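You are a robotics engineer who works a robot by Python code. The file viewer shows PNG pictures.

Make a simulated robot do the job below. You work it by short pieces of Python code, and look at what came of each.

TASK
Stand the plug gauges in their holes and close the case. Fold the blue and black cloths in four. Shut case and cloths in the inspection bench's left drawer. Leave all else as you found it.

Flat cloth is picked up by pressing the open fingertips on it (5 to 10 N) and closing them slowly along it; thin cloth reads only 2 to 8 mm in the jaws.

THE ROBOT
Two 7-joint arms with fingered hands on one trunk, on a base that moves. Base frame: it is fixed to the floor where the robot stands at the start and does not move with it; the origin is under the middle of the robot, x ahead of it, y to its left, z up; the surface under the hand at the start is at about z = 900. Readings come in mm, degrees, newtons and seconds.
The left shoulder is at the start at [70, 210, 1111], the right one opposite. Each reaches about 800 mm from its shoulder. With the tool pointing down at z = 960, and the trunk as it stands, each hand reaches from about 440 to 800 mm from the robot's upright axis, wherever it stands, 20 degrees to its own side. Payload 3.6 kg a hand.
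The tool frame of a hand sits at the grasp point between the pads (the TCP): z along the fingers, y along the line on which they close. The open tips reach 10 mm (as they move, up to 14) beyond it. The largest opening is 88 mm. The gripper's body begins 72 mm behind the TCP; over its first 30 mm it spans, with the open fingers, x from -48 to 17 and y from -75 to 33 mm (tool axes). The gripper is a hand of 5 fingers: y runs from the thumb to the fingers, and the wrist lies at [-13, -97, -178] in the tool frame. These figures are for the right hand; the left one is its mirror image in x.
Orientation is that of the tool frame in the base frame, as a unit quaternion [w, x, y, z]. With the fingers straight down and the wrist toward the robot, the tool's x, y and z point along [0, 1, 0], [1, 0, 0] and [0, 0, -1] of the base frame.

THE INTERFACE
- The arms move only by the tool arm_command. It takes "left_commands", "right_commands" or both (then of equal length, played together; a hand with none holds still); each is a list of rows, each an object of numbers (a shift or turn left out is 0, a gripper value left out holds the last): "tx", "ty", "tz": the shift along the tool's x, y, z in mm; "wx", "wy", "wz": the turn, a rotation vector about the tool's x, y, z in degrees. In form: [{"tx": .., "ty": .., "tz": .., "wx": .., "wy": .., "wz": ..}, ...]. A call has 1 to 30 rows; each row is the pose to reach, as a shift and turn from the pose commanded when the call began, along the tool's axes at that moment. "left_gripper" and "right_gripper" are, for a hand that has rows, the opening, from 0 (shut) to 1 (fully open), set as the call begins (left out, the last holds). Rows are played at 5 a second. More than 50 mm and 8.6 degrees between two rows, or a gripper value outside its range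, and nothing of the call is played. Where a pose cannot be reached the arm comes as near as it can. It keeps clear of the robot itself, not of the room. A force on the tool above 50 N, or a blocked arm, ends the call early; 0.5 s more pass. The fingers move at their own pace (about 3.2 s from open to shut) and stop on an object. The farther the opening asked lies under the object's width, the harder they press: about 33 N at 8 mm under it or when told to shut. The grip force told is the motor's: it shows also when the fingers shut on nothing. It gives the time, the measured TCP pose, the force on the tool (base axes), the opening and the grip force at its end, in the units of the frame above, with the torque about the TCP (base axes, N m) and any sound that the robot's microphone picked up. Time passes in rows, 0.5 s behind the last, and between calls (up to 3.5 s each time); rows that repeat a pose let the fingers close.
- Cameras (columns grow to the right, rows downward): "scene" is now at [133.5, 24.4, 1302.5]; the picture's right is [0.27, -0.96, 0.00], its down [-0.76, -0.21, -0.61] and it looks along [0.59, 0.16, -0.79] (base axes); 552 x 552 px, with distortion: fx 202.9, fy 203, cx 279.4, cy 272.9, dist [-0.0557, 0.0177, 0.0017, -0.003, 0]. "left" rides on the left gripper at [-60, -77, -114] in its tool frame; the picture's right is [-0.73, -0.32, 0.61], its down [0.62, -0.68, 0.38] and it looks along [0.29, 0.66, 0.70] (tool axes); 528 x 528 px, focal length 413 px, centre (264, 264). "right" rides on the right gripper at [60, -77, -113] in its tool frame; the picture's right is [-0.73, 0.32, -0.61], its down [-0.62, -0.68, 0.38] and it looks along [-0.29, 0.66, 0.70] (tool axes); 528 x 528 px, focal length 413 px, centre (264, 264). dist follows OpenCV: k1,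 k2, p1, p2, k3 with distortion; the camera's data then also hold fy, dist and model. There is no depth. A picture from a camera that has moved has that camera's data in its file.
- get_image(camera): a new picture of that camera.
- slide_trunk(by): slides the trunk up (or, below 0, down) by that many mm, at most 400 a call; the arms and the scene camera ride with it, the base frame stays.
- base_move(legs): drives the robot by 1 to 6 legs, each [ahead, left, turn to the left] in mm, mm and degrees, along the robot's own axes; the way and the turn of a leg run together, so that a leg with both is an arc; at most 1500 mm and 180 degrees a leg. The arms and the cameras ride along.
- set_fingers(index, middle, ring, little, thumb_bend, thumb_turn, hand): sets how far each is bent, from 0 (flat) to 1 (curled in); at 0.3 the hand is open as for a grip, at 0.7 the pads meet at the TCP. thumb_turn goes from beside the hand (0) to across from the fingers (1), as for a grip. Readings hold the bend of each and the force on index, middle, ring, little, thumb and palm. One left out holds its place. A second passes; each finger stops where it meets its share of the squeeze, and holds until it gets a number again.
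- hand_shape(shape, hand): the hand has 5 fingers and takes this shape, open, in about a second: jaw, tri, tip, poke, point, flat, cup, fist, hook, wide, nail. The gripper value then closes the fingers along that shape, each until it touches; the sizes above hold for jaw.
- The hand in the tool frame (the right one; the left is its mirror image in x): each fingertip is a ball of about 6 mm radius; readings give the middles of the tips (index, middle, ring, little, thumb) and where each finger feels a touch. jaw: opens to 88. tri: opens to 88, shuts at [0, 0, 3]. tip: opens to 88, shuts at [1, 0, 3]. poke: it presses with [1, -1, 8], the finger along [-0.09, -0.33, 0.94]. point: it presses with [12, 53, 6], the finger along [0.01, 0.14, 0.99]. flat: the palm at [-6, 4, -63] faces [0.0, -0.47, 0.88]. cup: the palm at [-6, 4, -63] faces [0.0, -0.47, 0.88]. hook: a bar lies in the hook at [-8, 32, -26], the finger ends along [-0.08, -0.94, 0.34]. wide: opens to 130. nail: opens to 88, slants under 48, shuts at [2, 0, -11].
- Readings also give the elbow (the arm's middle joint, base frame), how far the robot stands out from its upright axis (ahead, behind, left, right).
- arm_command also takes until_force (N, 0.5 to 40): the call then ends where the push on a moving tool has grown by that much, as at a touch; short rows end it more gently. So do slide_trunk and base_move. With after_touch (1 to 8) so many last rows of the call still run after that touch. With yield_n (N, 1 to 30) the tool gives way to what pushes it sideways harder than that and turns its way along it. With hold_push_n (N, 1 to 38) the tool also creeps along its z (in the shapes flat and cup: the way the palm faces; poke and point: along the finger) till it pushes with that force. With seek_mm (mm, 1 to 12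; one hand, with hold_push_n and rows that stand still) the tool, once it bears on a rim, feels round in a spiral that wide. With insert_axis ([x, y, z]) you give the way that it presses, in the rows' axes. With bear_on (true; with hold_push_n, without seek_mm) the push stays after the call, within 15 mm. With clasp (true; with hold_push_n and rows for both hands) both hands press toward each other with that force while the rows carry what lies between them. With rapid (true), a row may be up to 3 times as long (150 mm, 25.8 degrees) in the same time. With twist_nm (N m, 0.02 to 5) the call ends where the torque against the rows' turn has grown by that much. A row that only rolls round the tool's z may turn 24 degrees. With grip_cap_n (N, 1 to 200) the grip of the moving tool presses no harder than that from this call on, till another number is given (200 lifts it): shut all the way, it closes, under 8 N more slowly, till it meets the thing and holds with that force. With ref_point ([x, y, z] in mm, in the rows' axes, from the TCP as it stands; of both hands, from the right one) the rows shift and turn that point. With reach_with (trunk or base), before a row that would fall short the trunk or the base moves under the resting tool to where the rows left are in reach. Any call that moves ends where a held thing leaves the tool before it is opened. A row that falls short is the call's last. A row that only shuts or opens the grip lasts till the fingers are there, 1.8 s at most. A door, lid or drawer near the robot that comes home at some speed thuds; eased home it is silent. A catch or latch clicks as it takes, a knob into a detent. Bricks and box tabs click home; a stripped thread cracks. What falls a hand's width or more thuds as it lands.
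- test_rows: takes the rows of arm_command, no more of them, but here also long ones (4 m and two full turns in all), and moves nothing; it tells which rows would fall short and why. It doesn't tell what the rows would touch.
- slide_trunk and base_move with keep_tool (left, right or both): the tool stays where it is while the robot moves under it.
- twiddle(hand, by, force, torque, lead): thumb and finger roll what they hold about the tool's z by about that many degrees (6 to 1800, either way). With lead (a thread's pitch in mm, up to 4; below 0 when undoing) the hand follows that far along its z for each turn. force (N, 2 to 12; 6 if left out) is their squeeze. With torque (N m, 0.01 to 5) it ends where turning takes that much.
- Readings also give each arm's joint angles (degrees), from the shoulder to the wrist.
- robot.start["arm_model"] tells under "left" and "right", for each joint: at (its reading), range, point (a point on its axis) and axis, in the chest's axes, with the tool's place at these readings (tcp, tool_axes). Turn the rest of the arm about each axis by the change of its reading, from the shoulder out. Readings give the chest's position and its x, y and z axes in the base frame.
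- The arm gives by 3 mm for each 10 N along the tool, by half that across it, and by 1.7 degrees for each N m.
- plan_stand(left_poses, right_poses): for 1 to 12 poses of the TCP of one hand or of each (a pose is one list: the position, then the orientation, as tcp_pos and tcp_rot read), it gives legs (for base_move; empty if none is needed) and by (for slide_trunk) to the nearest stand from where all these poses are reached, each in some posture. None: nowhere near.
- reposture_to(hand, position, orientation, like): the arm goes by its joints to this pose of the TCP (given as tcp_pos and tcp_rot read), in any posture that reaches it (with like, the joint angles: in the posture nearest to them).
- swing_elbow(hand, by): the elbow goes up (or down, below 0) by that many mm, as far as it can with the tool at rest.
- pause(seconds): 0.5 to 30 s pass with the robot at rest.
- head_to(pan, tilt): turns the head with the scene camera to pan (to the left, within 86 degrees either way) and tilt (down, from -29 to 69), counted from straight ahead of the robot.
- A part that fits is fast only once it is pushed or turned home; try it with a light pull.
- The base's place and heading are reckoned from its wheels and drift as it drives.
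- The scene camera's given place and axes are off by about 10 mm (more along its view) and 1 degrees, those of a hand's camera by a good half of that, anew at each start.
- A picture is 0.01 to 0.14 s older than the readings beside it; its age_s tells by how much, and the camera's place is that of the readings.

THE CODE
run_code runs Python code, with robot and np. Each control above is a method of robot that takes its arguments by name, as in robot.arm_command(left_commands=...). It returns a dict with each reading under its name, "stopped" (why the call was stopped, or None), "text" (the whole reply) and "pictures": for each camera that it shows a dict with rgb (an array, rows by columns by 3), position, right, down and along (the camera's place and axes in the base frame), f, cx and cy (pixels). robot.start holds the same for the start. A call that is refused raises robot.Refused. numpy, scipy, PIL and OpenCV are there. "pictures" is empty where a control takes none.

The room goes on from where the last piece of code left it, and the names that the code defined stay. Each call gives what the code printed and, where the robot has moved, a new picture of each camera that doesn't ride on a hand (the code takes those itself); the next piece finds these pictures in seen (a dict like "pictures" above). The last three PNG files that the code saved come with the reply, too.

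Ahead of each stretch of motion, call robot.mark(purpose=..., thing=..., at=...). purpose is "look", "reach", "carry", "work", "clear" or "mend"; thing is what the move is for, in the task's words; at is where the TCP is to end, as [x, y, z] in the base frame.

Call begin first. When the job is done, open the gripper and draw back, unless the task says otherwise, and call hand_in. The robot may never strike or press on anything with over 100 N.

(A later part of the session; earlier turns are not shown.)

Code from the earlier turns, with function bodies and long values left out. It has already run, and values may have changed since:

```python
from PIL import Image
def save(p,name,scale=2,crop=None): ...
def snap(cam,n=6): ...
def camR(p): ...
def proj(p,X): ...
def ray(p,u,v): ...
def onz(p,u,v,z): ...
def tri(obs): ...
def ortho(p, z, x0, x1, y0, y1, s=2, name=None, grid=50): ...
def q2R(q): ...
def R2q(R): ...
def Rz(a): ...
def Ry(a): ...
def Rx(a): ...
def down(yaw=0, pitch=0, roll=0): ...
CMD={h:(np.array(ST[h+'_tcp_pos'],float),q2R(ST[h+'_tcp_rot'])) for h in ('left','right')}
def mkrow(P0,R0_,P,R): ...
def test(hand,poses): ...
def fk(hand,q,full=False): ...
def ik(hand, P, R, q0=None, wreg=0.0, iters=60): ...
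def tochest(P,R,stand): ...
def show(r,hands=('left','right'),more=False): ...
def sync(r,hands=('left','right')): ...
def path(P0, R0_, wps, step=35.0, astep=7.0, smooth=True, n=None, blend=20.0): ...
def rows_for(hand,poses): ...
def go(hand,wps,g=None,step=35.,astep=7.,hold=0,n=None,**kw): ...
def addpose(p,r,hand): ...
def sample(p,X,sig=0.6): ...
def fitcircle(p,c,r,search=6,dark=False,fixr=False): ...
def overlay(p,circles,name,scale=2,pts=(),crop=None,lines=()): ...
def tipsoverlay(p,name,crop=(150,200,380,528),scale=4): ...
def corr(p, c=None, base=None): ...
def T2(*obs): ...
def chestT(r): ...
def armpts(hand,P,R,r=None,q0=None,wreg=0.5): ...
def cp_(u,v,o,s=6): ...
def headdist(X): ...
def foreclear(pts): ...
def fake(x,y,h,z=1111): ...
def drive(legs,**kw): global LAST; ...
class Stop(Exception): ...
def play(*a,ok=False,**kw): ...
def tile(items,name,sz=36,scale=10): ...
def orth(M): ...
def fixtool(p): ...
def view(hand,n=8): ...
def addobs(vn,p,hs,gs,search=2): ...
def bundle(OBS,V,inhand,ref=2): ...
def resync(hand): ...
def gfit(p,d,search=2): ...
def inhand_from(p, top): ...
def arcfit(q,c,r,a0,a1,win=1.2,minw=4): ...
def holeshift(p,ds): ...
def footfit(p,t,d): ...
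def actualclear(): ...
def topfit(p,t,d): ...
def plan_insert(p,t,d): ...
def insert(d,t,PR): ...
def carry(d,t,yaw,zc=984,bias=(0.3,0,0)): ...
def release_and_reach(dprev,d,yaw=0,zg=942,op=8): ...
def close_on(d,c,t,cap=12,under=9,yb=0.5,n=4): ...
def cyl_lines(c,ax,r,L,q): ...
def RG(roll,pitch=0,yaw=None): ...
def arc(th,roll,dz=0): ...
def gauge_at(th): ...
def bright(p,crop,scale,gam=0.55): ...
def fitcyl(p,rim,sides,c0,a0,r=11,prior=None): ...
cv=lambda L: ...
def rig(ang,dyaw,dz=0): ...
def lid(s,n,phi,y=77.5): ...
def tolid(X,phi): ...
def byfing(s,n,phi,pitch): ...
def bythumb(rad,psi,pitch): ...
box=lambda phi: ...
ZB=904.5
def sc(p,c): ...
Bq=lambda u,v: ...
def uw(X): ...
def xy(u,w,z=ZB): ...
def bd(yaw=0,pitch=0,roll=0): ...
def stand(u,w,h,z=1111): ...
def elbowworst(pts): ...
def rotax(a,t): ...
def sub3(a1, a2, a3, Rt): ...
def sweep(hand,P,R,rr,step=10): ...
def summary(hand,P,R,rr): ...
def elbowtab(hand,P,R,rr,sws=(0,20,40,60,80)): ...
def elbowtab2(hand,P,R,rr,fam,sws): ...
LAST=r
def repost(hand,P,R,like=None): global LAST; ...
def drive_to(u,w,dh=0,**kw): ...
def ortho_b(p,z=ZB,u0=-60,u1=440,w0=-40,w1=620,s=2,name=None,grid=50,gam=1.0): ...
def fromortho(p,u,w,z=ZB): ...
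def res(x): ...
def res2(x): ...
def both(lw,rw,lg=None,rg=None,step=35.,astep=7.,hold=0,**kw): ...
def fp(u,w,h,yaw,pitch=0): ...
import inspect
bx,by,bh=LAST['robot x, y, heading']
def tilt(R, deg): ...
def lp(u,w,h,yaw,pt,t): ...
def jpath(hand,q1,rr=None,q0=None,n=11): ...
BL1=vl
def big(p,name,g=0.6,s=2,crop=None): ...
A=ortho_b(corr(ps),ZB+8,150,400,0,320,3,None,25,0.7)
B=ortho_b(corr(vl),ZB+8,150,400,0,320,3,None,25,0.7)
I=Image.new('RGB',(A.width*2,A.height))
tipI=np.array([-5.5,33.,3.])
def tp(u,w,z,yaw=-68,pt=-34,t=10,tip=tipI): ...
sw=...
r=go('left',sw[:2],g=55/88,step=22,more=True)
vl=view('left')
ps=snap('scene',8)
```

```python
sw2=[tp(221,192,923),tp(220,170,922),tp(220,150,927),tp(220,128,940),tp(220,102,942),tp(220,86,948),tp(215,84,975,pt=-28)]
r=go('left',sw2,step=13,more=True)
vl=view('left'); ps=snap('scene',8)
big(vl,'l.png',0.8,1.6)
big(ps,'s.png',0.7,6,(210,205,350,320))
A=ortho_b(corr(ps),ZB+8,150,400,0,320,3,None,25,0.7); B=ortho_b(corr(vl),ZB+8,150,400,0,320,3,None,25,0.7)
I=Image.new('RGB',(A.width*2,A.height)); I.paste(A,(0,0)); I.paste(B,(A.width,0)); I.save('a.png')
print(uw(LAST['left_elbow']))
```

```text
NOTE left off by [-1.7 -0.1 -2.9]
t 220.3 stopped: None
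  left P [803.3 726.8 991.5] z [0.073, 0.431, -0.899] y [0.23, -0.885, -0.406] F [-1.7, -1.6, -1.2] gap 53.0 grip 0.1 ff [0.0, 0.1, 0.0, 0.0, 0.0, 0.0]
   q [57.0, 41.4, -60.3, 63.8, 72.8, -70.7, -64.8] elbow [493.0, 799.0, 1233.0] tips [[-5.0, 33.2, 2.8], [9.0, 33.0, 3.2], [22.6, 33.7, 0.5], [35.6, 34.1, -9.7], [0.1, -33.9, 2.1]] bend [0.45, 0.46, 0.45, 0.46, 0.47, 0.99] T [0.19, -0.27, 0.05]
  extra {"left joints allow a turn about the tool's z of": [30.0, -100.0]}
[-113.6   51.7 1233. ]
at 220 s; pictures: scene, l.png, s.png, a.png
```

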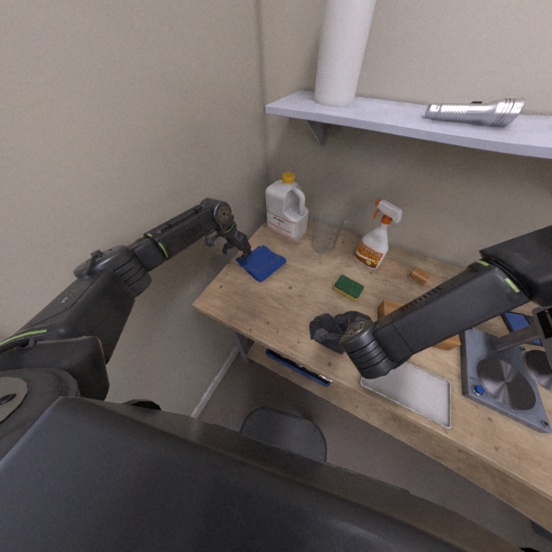

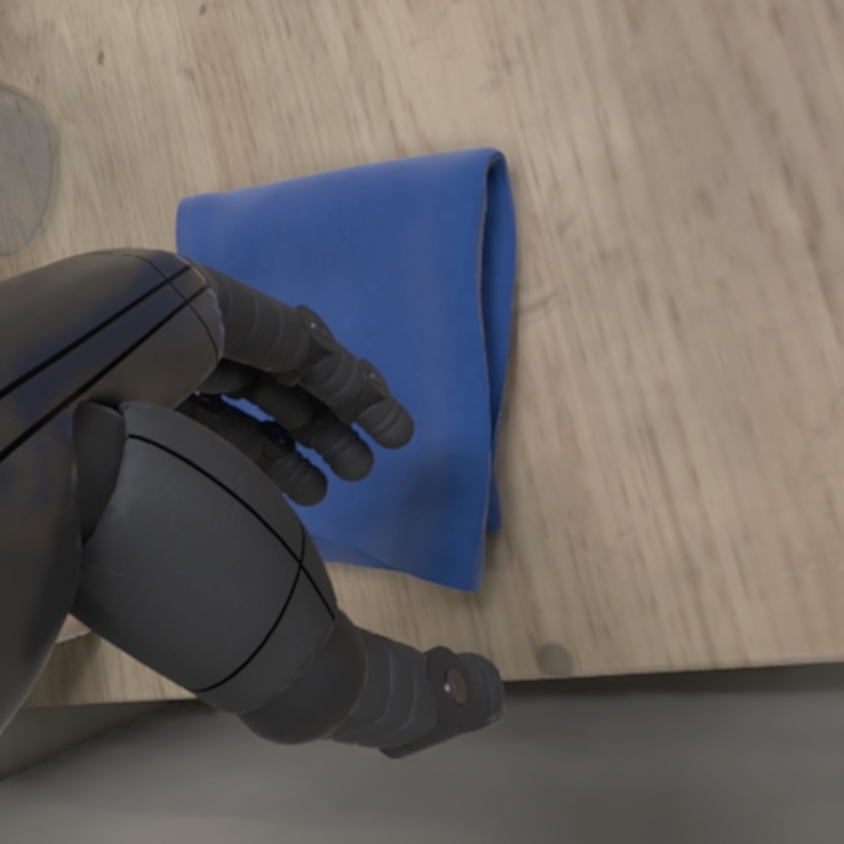

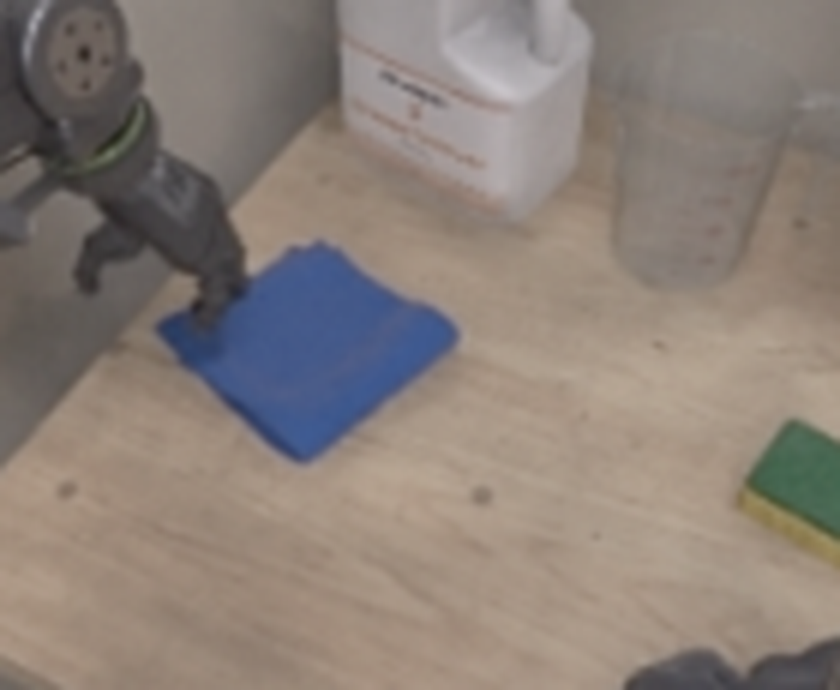

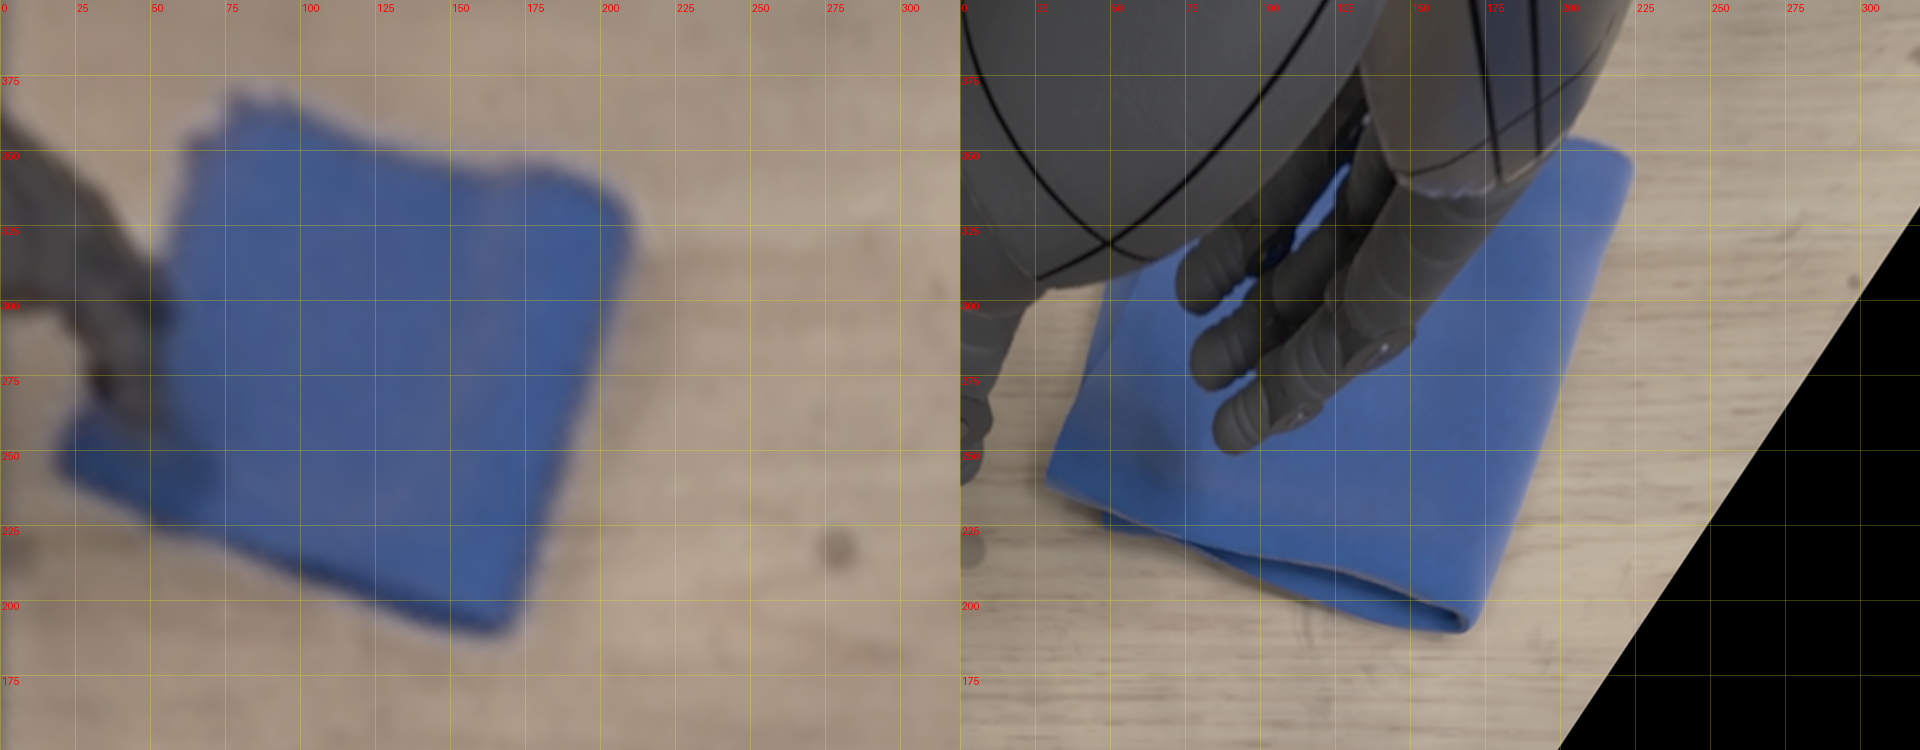

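```python
def enh(p,crop,s,lo=20,hi=90,name=None):
    im=p['rgb'].astype(float); im=np.clip((im-lo)/(hi-lo),0,1)*255
    I=Image.fromarray(im.astype(np.uint8)).crop(crop); I=I.resize((int(I.width*s),int(I.height*s)),Image.LANCZOS)
    if name: I.save(name)
    return I
vr=view('right',16)
enh(vr,(0,180,290,450),4.5,5,70,'r.png')
enh(BL1,(260,0,528,80),5,5,80,'l.png')
ps=snap('scene',24); enh(ps,(295,300,375,365),14,25,100,'s.png')
```

```text
at 220 s; pictures: r.png, l.png, s.png
```

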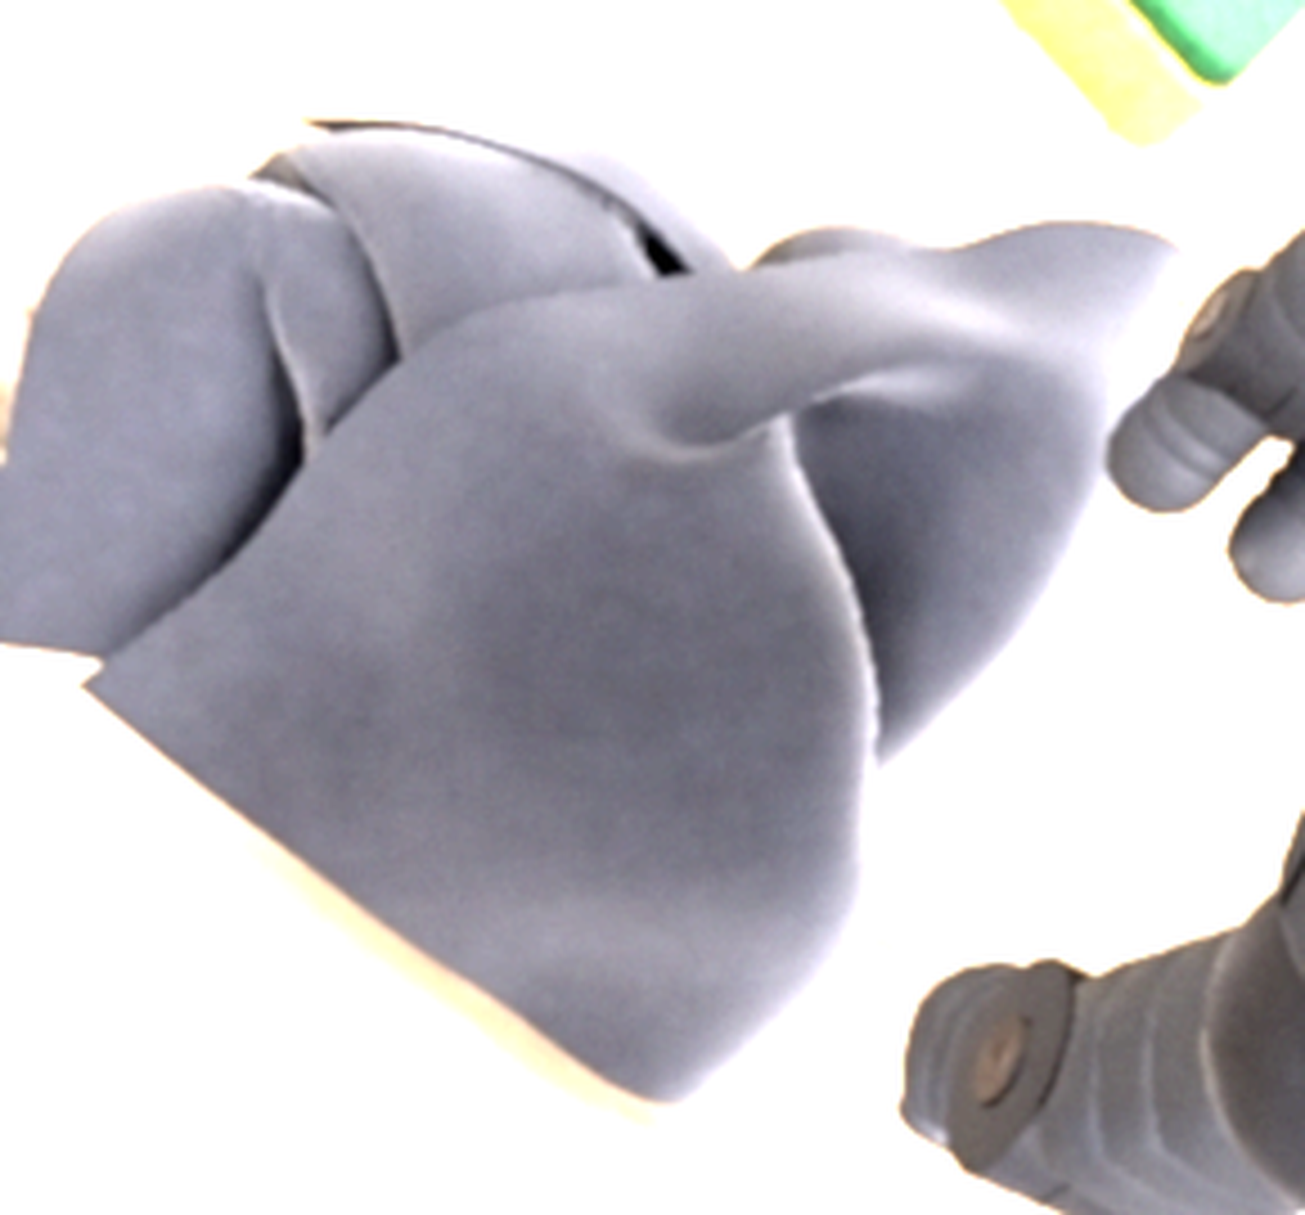

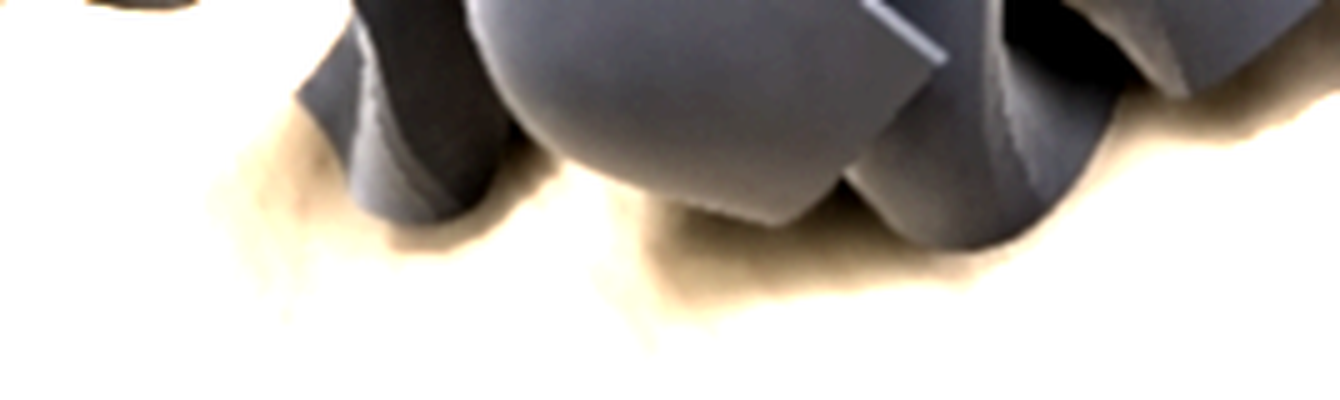

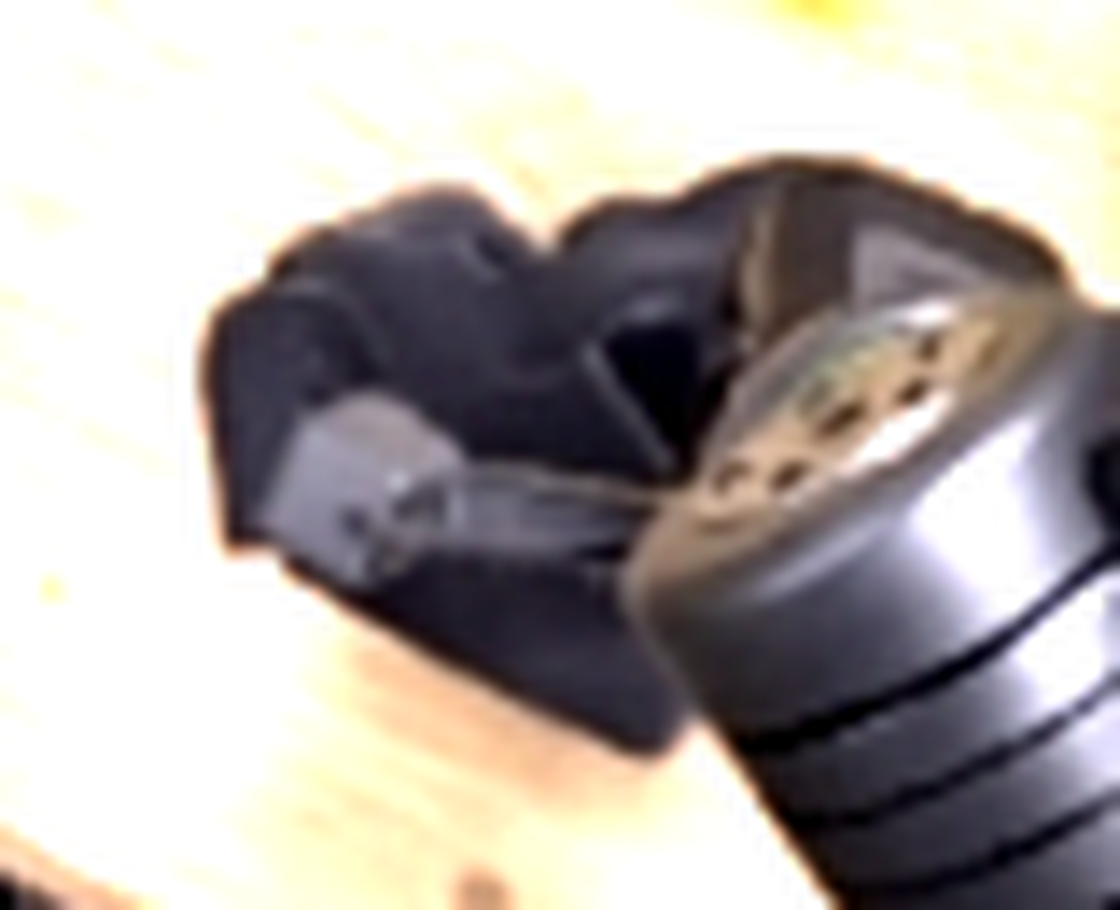

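```python
cr=corr(vr); cl=corr(BL1); cs=corr(ps)
def rp(x,y): return (cr,x/4.5,180+y/4.5)
def lp_(x,y): return (cl,260+x/5,y/5)
def sp(x,y): return (cs,295+x/14,300+y/14)
for n,o in dict(B=[rp(308,121),lp_(947,60)],B2=[rp(308,121),lp_(778,225)],fold=[rp(665,1103),sp(645,755)],notch=[rp(800,415),sp(590,345)],A=[rp(84,686),sp(278,560)],hole=[rp(660,255),sp(490,250)]).items():
    X,e=tri(o); print(n,np.round(uw(X),1),np.round(e,1))
for z in (906,912,920): print(z,'A',np.round(uw(onz(cr,84/4.5,180+686/4.5,z))),'A2',np.round(uw(onz(cs,*sp(228,550)[1:],z))),'C',np.round(uw(onz(cl,*lp_(297,95)[1:],z))))
print(uw(cr['position']),uw(cl['position']),uw(cs['position']))
ortho_b(cr,ZB+3,30,260,370,560,5,'a.png',25,0.5)
```

```text
B [146.3 406.1 919. ] [0.4 0.4]
B2 [157.4 407.  912.3] [5.7 5.7]
fold [ 68.1 517.9 912.3] [0.6 0.6]
notch [122.5 474.7 970.1] [0. 0.]
A [ 79.3 431.8 893.7] [1.1 1.1]
hole [151.9 450.6 937.6] [1.5 1.5]
906 A [ 75. 433. 906.] A2 [ 72. 420. 906.] C [192. 503. 906.]
912 A [ 73. 434. 912.] A2 [ 70. 420. 912.] C [191. 492. 912.]
920 A [ 70. 434. 920.] A2 [ 67. 420. 920.] C [190. 477. 920.]
[  -3.4  446.1 1148.9] [ 172.7  239.3 1046.1] [-177.1  435.8 1536.8]
at 220 s; pictures: a.png
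```

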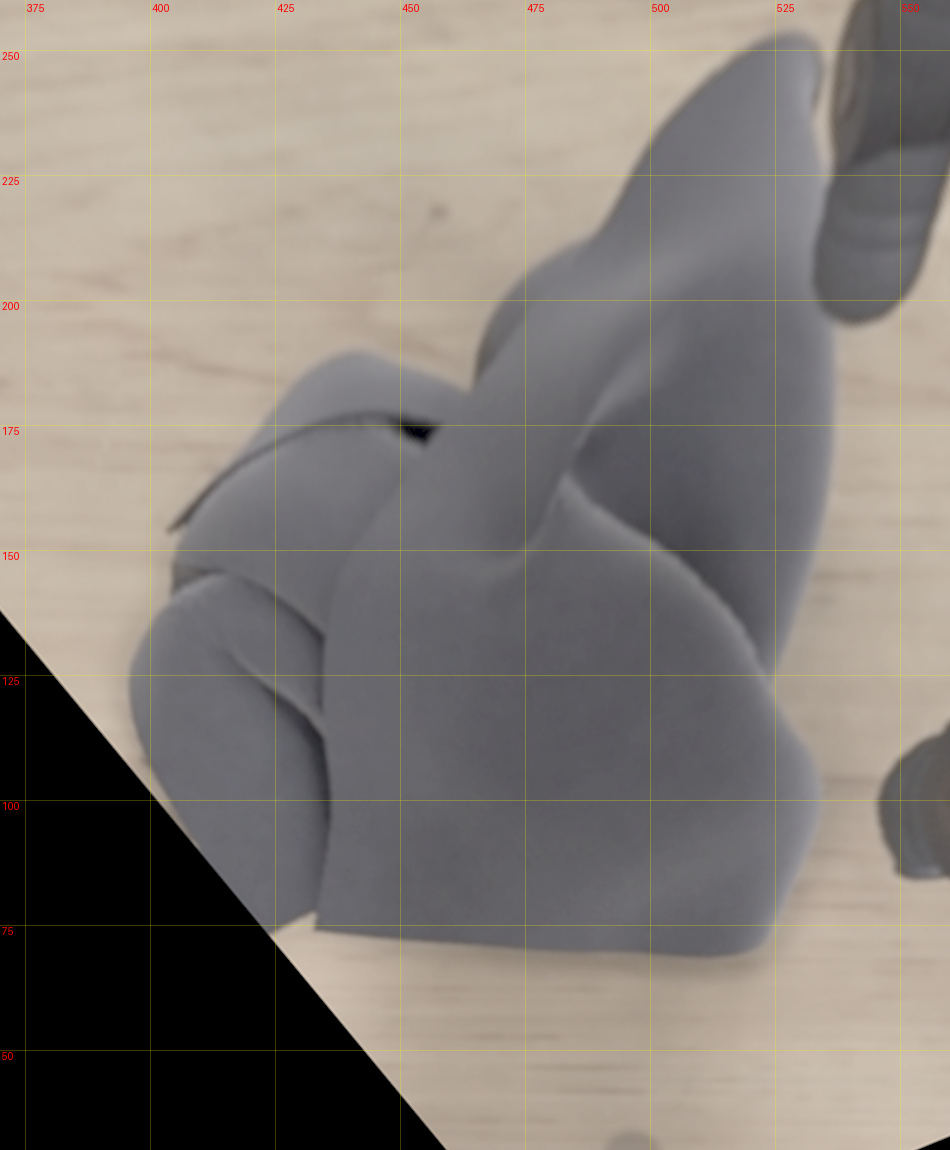

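```python
print(test('left',[lp(175,170,75,-60,-5,6),lp(135,270,55,-55,15,0)]))
print(elbowtab('left',*lp(135,270,55,-55,15,0),LAST,(20,40,60,80,100)))
for su in (-430,-460):
  for z in (1355,1400):
    rr=stand(su,440,0,z); print('stand',su,z)
    for n,h,P in (('L pinch','left',fp(88,412,0,0)),('L out','left',fp(70,260,20,-25)),('L high','left',fp(60,260,275,-25,10)),('L far','left',fp(190,260,130,-25,0)),('L lay','left',fp(55,260,15,-25,10)),
                  ('R pinch','right',fp(90,450,0,0)),('R pinch90','right',fp(90,450,0,70)),('R high','right',fp(60,510,275,25,10)),('R far','right',fp(190,510,130,25,0)),('R lay','right',fp(55,510,15,25,10))):
        o=[x for x in sweep(h,*P,rr,20) if (x[1][5]>0)==(h=='right') and (h=='left' or x[1][4]<0)]
        print('  ',n,' '.join(f'sw{x[0]}:m{x[2]:.0f},w{uw(x[3])[1]:.0f}' for x in o))
```

```text
every row is in reach
left fingertips at the last pose, as now bent (base frame): [[697.0, 501.0, 970.0], [710.0, 506.0, 970.0], [723.0, 511.0, 973.0], [734.0, 518.0, 983.0], [677.0, 562.0, 953.0]]
 sw20:m  5 w 180 sw40:m 18 w 116 sw60:m 33 w  63 sw80:m 48 w  28 sw100:m 45 w  15
stand -430 1355
   L pinch sw-10:m11,w301 sw10:m11,w243 sw30:m9,w194 sw50:m10,w159 sw70:m12,w144 sw90:m17,w150 sw110:m23,w176 sw130:m7,w219
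   L out sw-30:m1,w330 sw-10:m5,w262 sw10:m9,w188 sw30:m16,w118 sw50:m24,w60 sw70:m33,w21 sw90:m42,w5 sw110:m29,w15 sw130:m5,w50
   L high sw70:m13,w-29 sw90:m15,w-45 sw110:m12,w-30 sw110:m13,w-30 sw130:m13,w14
   L far sw30:m7,w131 sw50:m15,w84 sw70:m26,w52 sw90:m38,w41 sw110:m32,w51 sw130:m9,w81
   L lay sw-30:m0,w334 sw-10:m15,w265 sw10:m21,w188 sw30:m29,w115 sw50:m37,w53 sw70:m38,w10 sw90:m38,w-8 sw110:m30,w-1 sw130:m4,w33
   R pinch sw90:m8,w713 sw110:m16,w687 sw130:m7,w645
   R pinch90 sw-10:m2,w588 sw10:m8,w641 sw30:m16,w688 sw50:m27,w724 sw70:m21,w745 sw90:m17,w748 sw110:m20,w732 sw130:m9,w700
   R high sw70:m3,w842 sw90:m16,w856 sw110:m17,w841 sw130:m9,w797
   R far sw50:m10,w739 sw70:m21,w766 sw90:m31,w773 sw110:m32,w760 sw130:m12,w728
   R lay 
stand -430 1400
   L pinch sw-10:m12,w298 sw10:m20,w245 sw30:m17,w201 sw50:m17,w171 sw70:m19,w159 sw90:m23,w166 sw110:m22,w191 sw130:m5,w231
   L out sw-30:m3,w323 sw-10:m13,w259 sw10:m18,w191 sw30:m24,w125 sw50:m31,w71 sw70:m39,w34 sw90:m47,w20 sw110:m31,w29 sw130:m8,w61
   L high sw50:m4,w19 sw70:m16,w-27 sw90:m16,w-44 sw110:m2,w-30 sw110:m15,w-30 sw130:m14,w13
   L far sw-30:m2,w303 sw-10:m3,w249 sw10:m7,w191 sw30:m13,w137 sw50:m21,w92 sw70:m31,w62 sw90:m42,w51 sw110:m33,w60 sw130:m10,w88
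   L lay sw-30:m2,w327 sw-10:m15,w262 sw10:m29,w191 sw30:m37,w123 sw50:m44,w65 sw70:m47,w25 sw90:m47,w7 sw110:m33,w14 sw130:m8,w44
   R pinch sw90:m5,w697 sw110:m12,w672 sw130:m5,w633
   R pinch90 sw-10:m10,w591 sw10:m15,w636 sw30:m23,w677 sw50:m32,w707 sw70:m29,w725 sw90:m27,w726 sw110:m28,w712 sw130:m9,w684
   R high sw70:m8,w843 sw90:m18,w855 sw110:m18,w837 sw130:m7,w791
   R far sw50:m9,w733 sw70:m20,w757 sw90:m32,w763 sw110:m31,w750 sw130:m11,w719
   R lay 
stand -460 1355
   L pinch sw-10:m10,w307 sw10:m14,w253 sw30:m13,w206 sw50:m13,w173 sw70:m16,w157 sw90:m21,w161 sw110:m25,w183 sw130:m8,w222
   L out sw-30:m3,w322 sw-10:m6,w258 sw10:m11,w189 sw30:m17,w123 sw50:m25,w69 sw70:m34,w32 sw90:m44,w18 sw110:m31,w28 sw130:m7,w61
   L high sw50:m0,w22 sw70:m15,w-20 sw90:m22,w-35 sw110:m8,w-21 sw110:m17,w-21 sw130:m12,w22
   L far sw-10:m0,w246 sw10:m4,w192 sw30:m10,w142 sw50:m18,w100 sw70:m28,w72 sw90:m39,w62 sw110:m33,w71 sw130:m11,w98
   L lay sw-30:m2,w326 sw-10:m16,w260 sw10:m22,w188 sw30:m30,w118 sw50:m38,w60 sw70:m44,w20 sw90:m44,w3 sw110:m31,w11 sw130:m6,w43
   R pinch sw70:m2,w706 sw90:m11,w702 sw110:m19,w680 sw130:m8,w642
   R pinch90 sw-10:m4,w587 sw10:m10,w633 sw30:m18,w673 sw50:m27,w705 sw70:m29,w723 sw90:m28,w726 sw110:m30,w713 sw130:m11,w686
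   R high sw70:m7,w834 sw90:m20,w848 sw110:m23,w833 sw130:m9,w792
   R far sw50:m6,w722 sw70:m15,w745 sw90:m24,w752 sw110:m31,w741 sw130:m13,w713
   R lay 
stand -460 1400
   L pinch sw-10:m10,w304 sw10:m21,w256 sw30:m21,w216 sw50:m21,w187 sw70:m23,w174 sw90:m27,w179 sw110:m24,w200 sw130:m6,w235
   L out sw-30:m4,w315 sw-10:m14,w256 sw10:m19,w192 sw30:m25,w131 sw50:m32,w81 sw70:m40,w47 sw90:m49,w34 sw110:m32,w43 sw130:m9,w73
   L high sw50:m6,w26 sw70:m19,w-18 sw90:m23,w-34 sw110:m19,w-21 sw130:m12,w21
   L far sw-30:m7,w291 sw-10:m7,w245 sw10:m11,w195 sw30:m16,w148 sw50:m24,w109 sw70:m33,w84 sw90:m43,w74 sw110:m34,w82 sw130:m12,w106
   L lay sw-30:m3,w319 sw-10:m16,w257 sw10:m30,w191 sw30:m37,w126 sw50:m45,w72 sw70:m52,w35 sw90:m53,w19 sw110:m34,w26 sw130:m9,w55
   R pinch sw90:m8,w684 sw110:m16,w663 sw130:m6,w629
   R pinch90 sw-10:m10,w590 sw10:m18,w627 sw30:m25,w659 sw50:m33,w684 sw70:m38,w698 sw90:m38,w700 sw110:m30,w689 sw130:m10,w667
   R high sw50:m1,w796 sw70:m11,w835 sw90:m22,w847 sw110:m24,w830 sw130:m8,w786
   R far sw50:m4,w713 sw70:m14,w734 sw90:m23,w740 sw110:m31,w729 sw130:m13,w703
   R lay
at 220 s; pictures: scene
```

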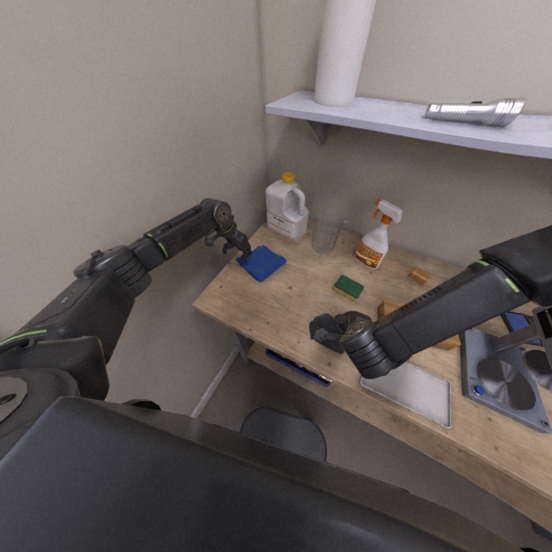

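```python
for back in (100,130):
  X=np.array([bx,by,0])-Rz(bh)@np.array([back,0,0]); rr=fake(X[0],X[1],bh,1355); print('back',back,uw(X))
  for n,h,P in (('L pinch','left',fp(88,412,0,0)),('L pinch-20','left',fp(88,412,0,-20)),('L out','left',fp(70,260,20,-25,15)),('L high','left',fp(50,260,275,-20,45)),('L far','left',fp(190,260,130,-20,30)),('L lay','left',fp(55,260,15,-20,15)),
                  ('R pinch','right',fp(90,450,0,0)),('R pinch90','right',fp(90,450,0,70)),('R high','right',fp(50,500,275,20,45)),('R far','right',fp(190,500,130,20,30)),('R lay','right',fp(55,500,15,20,15))):
        o=[x for x in sweep(h,*P,rr,20) if (x[1][5]<0)]
        print('  ',n,' '.join(f'sw{x[0]}:m{x[2]:.0f},w{uw(x[3])[1]:.0f}' for x in o))
```

```text
back 100 [-405.9  516.5    0. ]
   L pinch sw-10:m11,w352 sw10:m14,w289 sw30:m14,w233 sw50:m15,w191 sw70:m18,w168 sw90:m23,w167 sw110:m23,w188 sw130:m6,w229
   L pinch-20 sw-10:m12,w345 sw10:m17,w281 sw30:m21,w223 sw50:m25,w178 sw70:m31,w152 sw90:m38,w148 sw110:m24,w166 sw130:m7,w204
   L out sw-30:m3,w370 sw-10:m13,w312 sw10:m22,w244 sw30:m33,w176 sw50:m44,w116 sw70:m47,w71 sw90:m47,w46 sw110:m32,w44 sw130:m7,w66
   L high sw-10:m7,w313 sw10:m12,w230 sw30:m12,w148 sw50:m12,w76 sw70:m12,w22 sw90:m12,w-6 sw110:m11,w-5 sw130:m12,w24 sw150:m3,w79
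   L far sw-30:m4,w347 sw-10:m17,w291 sw10:m31,w228 sw30:m42,w167 sw50:m52,w115 sw70:m56,w78 sw90:m56,w60 sw110:m31,w64 sw130:m8,w89
   L lay sw-30:m1,w382 sw-10:m15,w321 sw10:m26,w250 sw30:m35,w180 sw50:m43,w117 sw70:m43,w69 sw90:m43,w43 sw110:m31,w41 sw130:m6,w64
   R pinch sw-10:m11,w625 sw10:m5,w676 sw30:m1,w715 sw50:m0,w738 sw70:m3,w742 sw90:m7,w726 sw110:m14,w693 sw130:m6,w646
   R pinch90 sw-10:m3,w634 sw10:m10,w693 sw30:m18,w742 sw50:m28,w778 sw70:m39,w794 sw90:m49,w790 sw110:m27,w766 sw130:m8,w724
   R high 
   R far sw-10:m14,w642 sw10:m29,w713 sw30:m31,w774 sw50:m29,w818 sw70:m26,w841 sw90:m24,w838 sw110:m21,w811 sw130:m5,w763
   R lay sw-30:m3,w613 sw-10:m19,w686 sw10:m28,w753 sw30:m24,w804 sw50:m19,w835 sw70:m15,w840 sw90:m12,w820 sw110:m11,w777 sw130:m0,w716
back 130 [-435.3  522.7    0. ]
   L pinch sw-10:m10,w359 sw10:m17,w300 sw30:m16,w248 sw50:m18,w208 sw70:m22,w185 sw90:m27,w183 sw110:m24,w201 sw130:m8,w237
   L pinch-20 sw-10:m10,w350 sw10:m19,w291 sw30:m23,w237 sw50:m28,w195 sw70:m34,w170 sw90:m41,w165 sw110:m26,w180 sw130:m8,w214
   L out sw-30:m4,w363 sw-10:m15,w308 sw10:m23,w244 sw30:m33,w181 sw50:m44,w125 sw70:m54,w84 sw90:m54,w61 sw110:m33,w61 sw130:m9,w82
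   L high sw-10:m8,w310 sw10:m18,w229 sw30:m18,w149 sw50:m18,w80 sw70:m18,w29 sw90:m18,w3 sw110:m15,w6 sw130:m11,w36 sw150:m2,w90
   L far sw-30:m6,w339 sw-10:m18,w288 sw10:m30,w232 sw30:m42,w177 sw50:m53,w130 sw70:m60,w96 sw90:m58,w81 sw110:m33,w85 sw130:m10,w108
   L lay sw-30:m3,w375 sw-10:m16,w317 sw10:m26,w250 sw30:m36,w184 sw50:m45,w125 sw70:m50,w81 sw90:m50,w58 sw110:m32,w57 sw130:m7,w79
   R pinch sw-10:m10,w618 sw10:m7,w667 sw30:m4,w706 sw50:m4,w730 sw70:m6,w736 sw90:m11,w723 sw110:m18,w694 sw130:m7,w651
   R pinch90 sw-30:m1,w579 sw-10:m5,w633 sw10:m11,w686 sw30:m19,w732 sw50:m29,w765 sw70:m40,w781 sw90:m50,w779 sw110:m28,w758 sw130:m9,w721
   R high sw-10:m4,w662 sw10:m4,w739 sw30:m4,w804 sw50:m4,w848
   R far sw-10:m13,w641 sw10:m28,w708 sw30:m34,w767 sw50:m32,w810 sw70:m30,w832 sw90:m28,w831 sw110:m27,w807 sw130:m7,w762
   R lay sw-30:m2,w606 sw-10:m17,w678 sw10:m29,w743 sw30:m25,w795 sw50:m22,w828 sw70:m19,w837 sw90:m17,w821 sw110:m16,w782 sw130:m2,w725
at 220 s; pictures: none, as the robot has not moved
```

```python
robot.mark(purpose='reach',thing='black cloth',at=[float(x) for x in xy(88,412,913)])
r=go('left',[lp(180,175,78,-58,-8,7),lp(140,295,55,-52,12,0)],g=30/88,step=35,astep=7,more=True)
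print(uw(r['left_elbow']))
vl=view('left',16); BL2=vl
big(vl,'l.png',0.55,2)
ps=snap('scene',8)
ortho_b(corr(ps),ZB+8,150,420,0,320,3,'a.png',25,0.7)
```

```text
NOTE left off by [-0.8 -0.7 -3.3]
t 222.8 stopped: None
  left P [688.6 506.9 964.7] z [0.092, -0.185, -0.978] y [0.429, -0.879, 0.207] F [-0.6, 0.9, 0.8] gap 29.9 grip 0.0 ff [0.1, 0.0, 0.1, 0.0, 0.0, 0.0]
   q [31.0, 44.3, -54.0, 99.1, 74.1, -40.6, -32.3] elbow [414.0, 813.0, 1162.0] tips [[-5.6, 20.7, 2.0], [9.0, 20.7, 3.3], [23.1, 21.9, -0.3], [35.8, 22.5, -10.1], [0.4, -21.3, 2.2]] bend [0.57, 0.56, 0.56, 0.56, 0.57, 1.0] T [-0.04, 0.04, 0.04]
  extra {"left joints allow a turn about the tool's z of": [160.0, -90.0]}
[-193.7   54.7 1162. ]
at 223 s; pictures: scene, l.png, a.png
```

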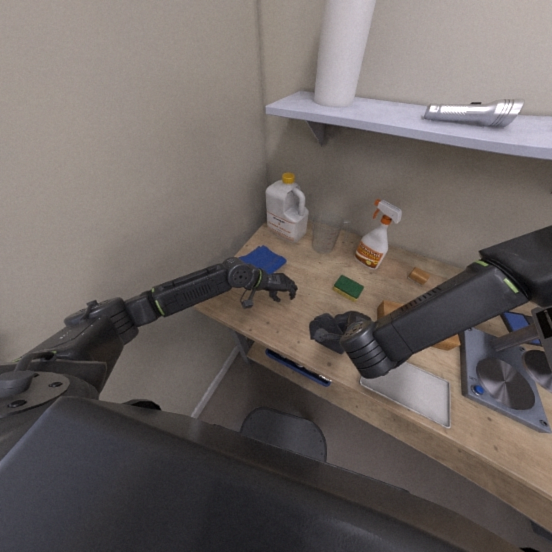

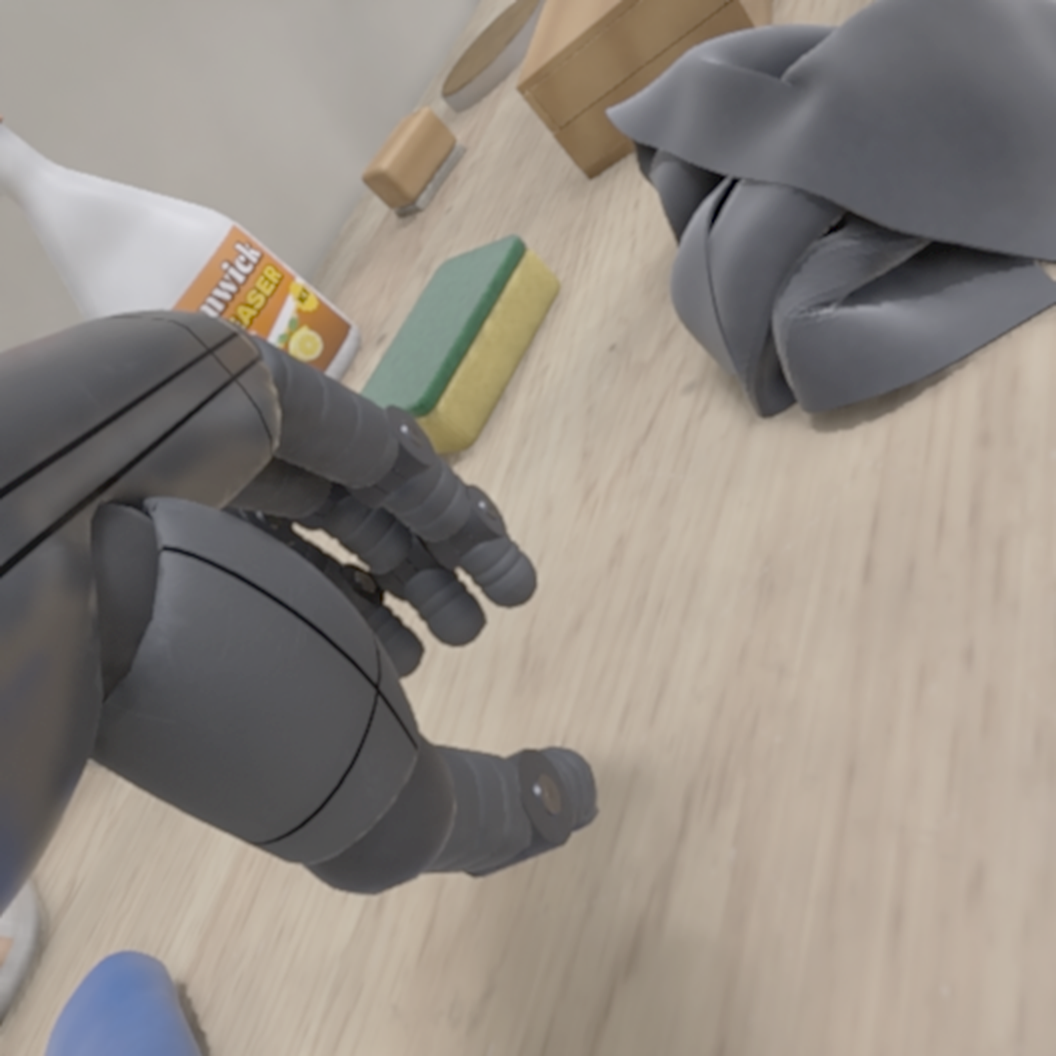

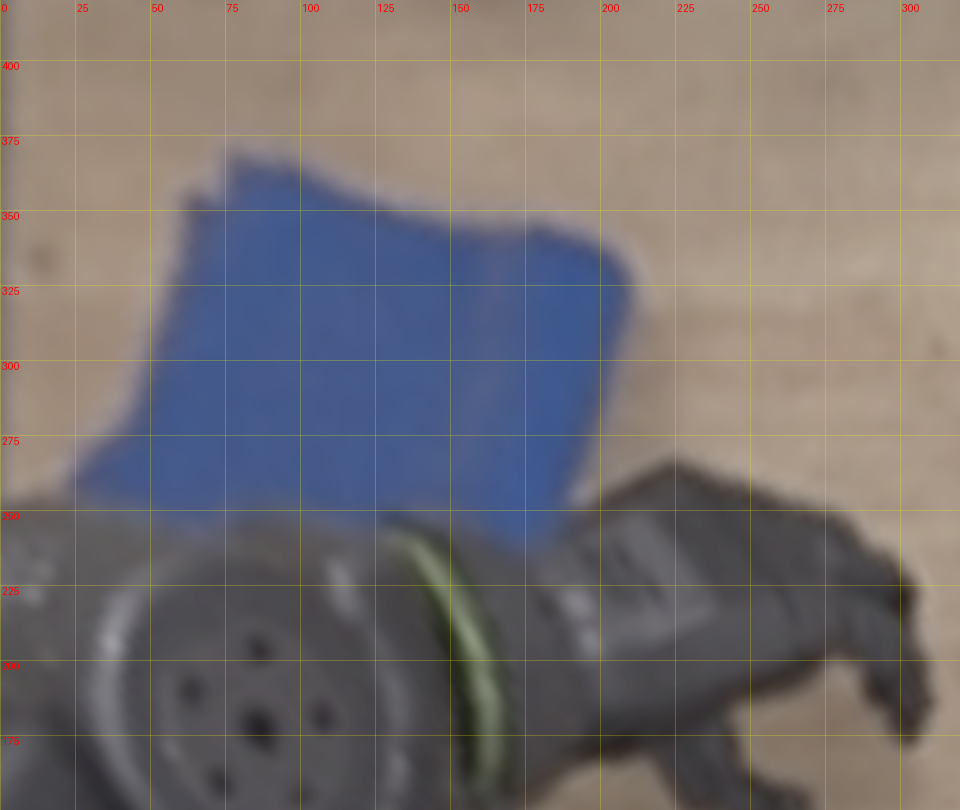

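```python
enh(BL2,(290,0,528,230),5.5,5,75,'l.png')
c2=corr(BL2)
def l2(x,y): return (c2,x/2,y/2)
for n,o in dict(tip=[rp(1175,250),l2(608,112)],notch=[rp(800,415),l2(788,80)],cross1=[rp(400,360),l2(850,212)],cross2=[rp(310,465),l2(930,240)],B=[rp(308,121),l2(755,405)]).items():
    X,e=tri(o); print(n,np.round(uw(X),1),np.round(e,1))
for z in (906,912): print(z,np.round(uw(onz(c2,812/2,412/2,z))),np.round(uw(onz(c2,1055/2,303/2,z))),np.round(uw(onz(c2,1055/2,261/2,z))))
# edge curve of flap A by two views
eR=np.array([(84,686),(130,640),(200,590),(260,525),(310,465),(350,410),(400,360),(460,320),(540,295),(640,282),(740,270)])/4.5+[0,180]
eL=np.array([(1055,261),(1000,252),(930,240),(890,230),(850,212),(810,192),(770,182),(730,177),(690,163),(650,146)])/2
def dense(e,n=200):
    s=np.r_[0,np.cumsum(np.linalg.norm(np.diff(e,axis=0),axis=1))]; t=np.linspace(0,s[-1],n); return np.c_[np.interp(t,s,e[:,0]),np.interp(t,s,e[:,1])]
dR=dense(eR)
for a in eL:
    res=[tri([(c2,*a),(cr,*b)]) for b in dR]; k=int(np.argmin([x[1][0] for x in res])); print(np.round(uw(res[k][0]),1),round(res[k][1][0],1))
```

```text
tip [200.6 510.4 956.9] [1.1 1.1]
notch [131.3 477.5 953.1] [2.6 2.6]
cross1 [115.6 436.4 933.8] [2. 2.]
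cross2 [103.7 436.1 918.1] [3.5 3.5]
B [151.2 404.8 907.3] [2.7 2.7]
906 [130. 397. 906.] [ 75. 414. 906.] [ 76. 427. 906.]
912 [126. 392. 912.] [ 73. 408. 912.] [ 74. 421. 912.]
[ 77.3 433.1 900.9] 0.0
[ 87.5 435.  907.1] 0.1
[100.5 436.2 916.6] 0.0
[107.5 436.  923.9] 0.1
[113.6 436.  933.2] 0.0
[120.4 438.1 941.7] 0.0
[131.1 444.5 945.1] 0.0
[146.4 456.3 944.9] 0.1
[153.  460.3 950.4] 3.6
[153.3 458.3 959. ] 9.3
at 223 s; pictures: l.png
```

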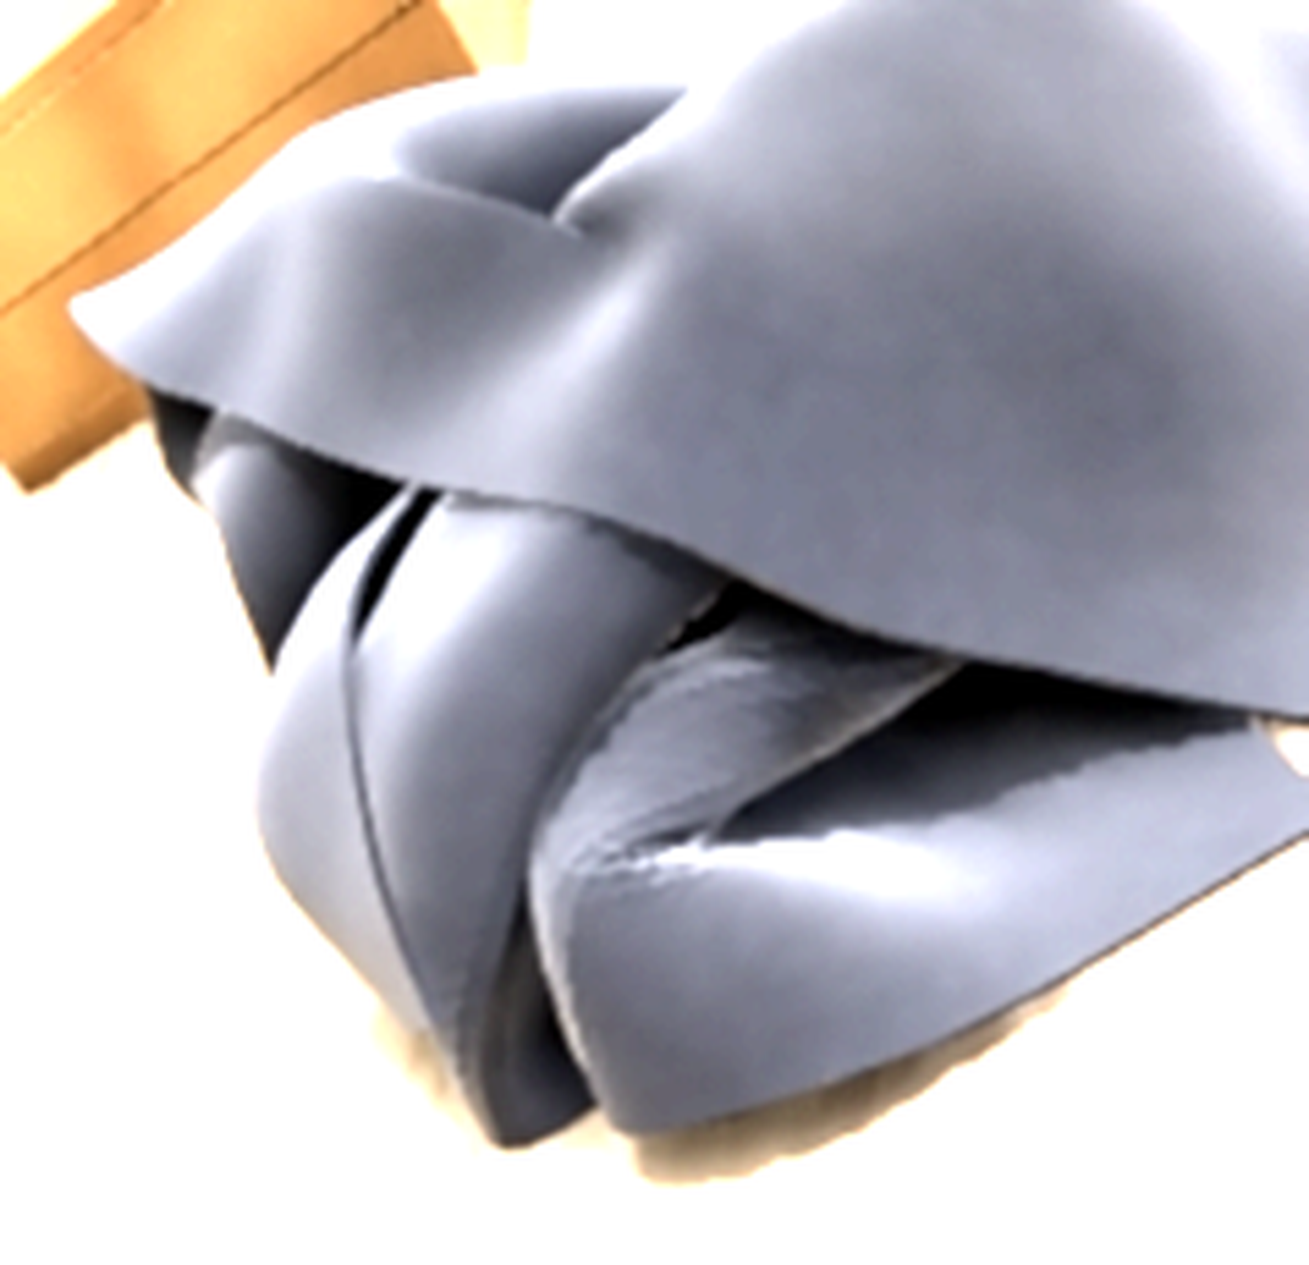

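```python
robot.mark(purpose='reach',thing='black cloth',at=[float(x) for x in xy(95,417,913)])
r=drive([[-150,0,0]])
vl=view('left',12); vr=view('right',12); ps=snap('scene',8); BL3=vl; BR3=vr
big(vl,'l.png',0.55,1.6); big(vr,'r.png',0.55,1.6)
ortho_b(corr(ps),ZB+3,-20,420,0,640,2,'b.png',50,0.7)
print(uw(r['left_tcp_pos']),uw(r['right_tcp_pos']))
```

```text
t 224.9 stopped: None
  left P [535.9 507.9 964.3] z [0.09, -0.185, -0.979] y [0.43, -0.879, 0.206] F [-0.6, 0.6, 0.7] gap 29.9 grip 0.1 ff [0.1, 0.1, 0.0, 0.0, 0.0, 0.1]
  right P [ 432.   316.9 1027.9] z [-0.003, 0.003, -1.0] y [0.977, -0.211, -0.003] F [0.4, -0.5, 0.1] gap 43.8 grip 0.0 ff [0.1, 0.0, 0.0, 0.0, 0.0, 0.0]
  base [46.7, 405.9, -0.5] [56.4, 408.2, 1355.8] [540.0, 270.0, 490.0, 340.0]
[-10.1 327.1 964.3] [ -71.3  535.8 1027.9]
at 225 s; pictures: scene, l.png, r.png, b.png
```

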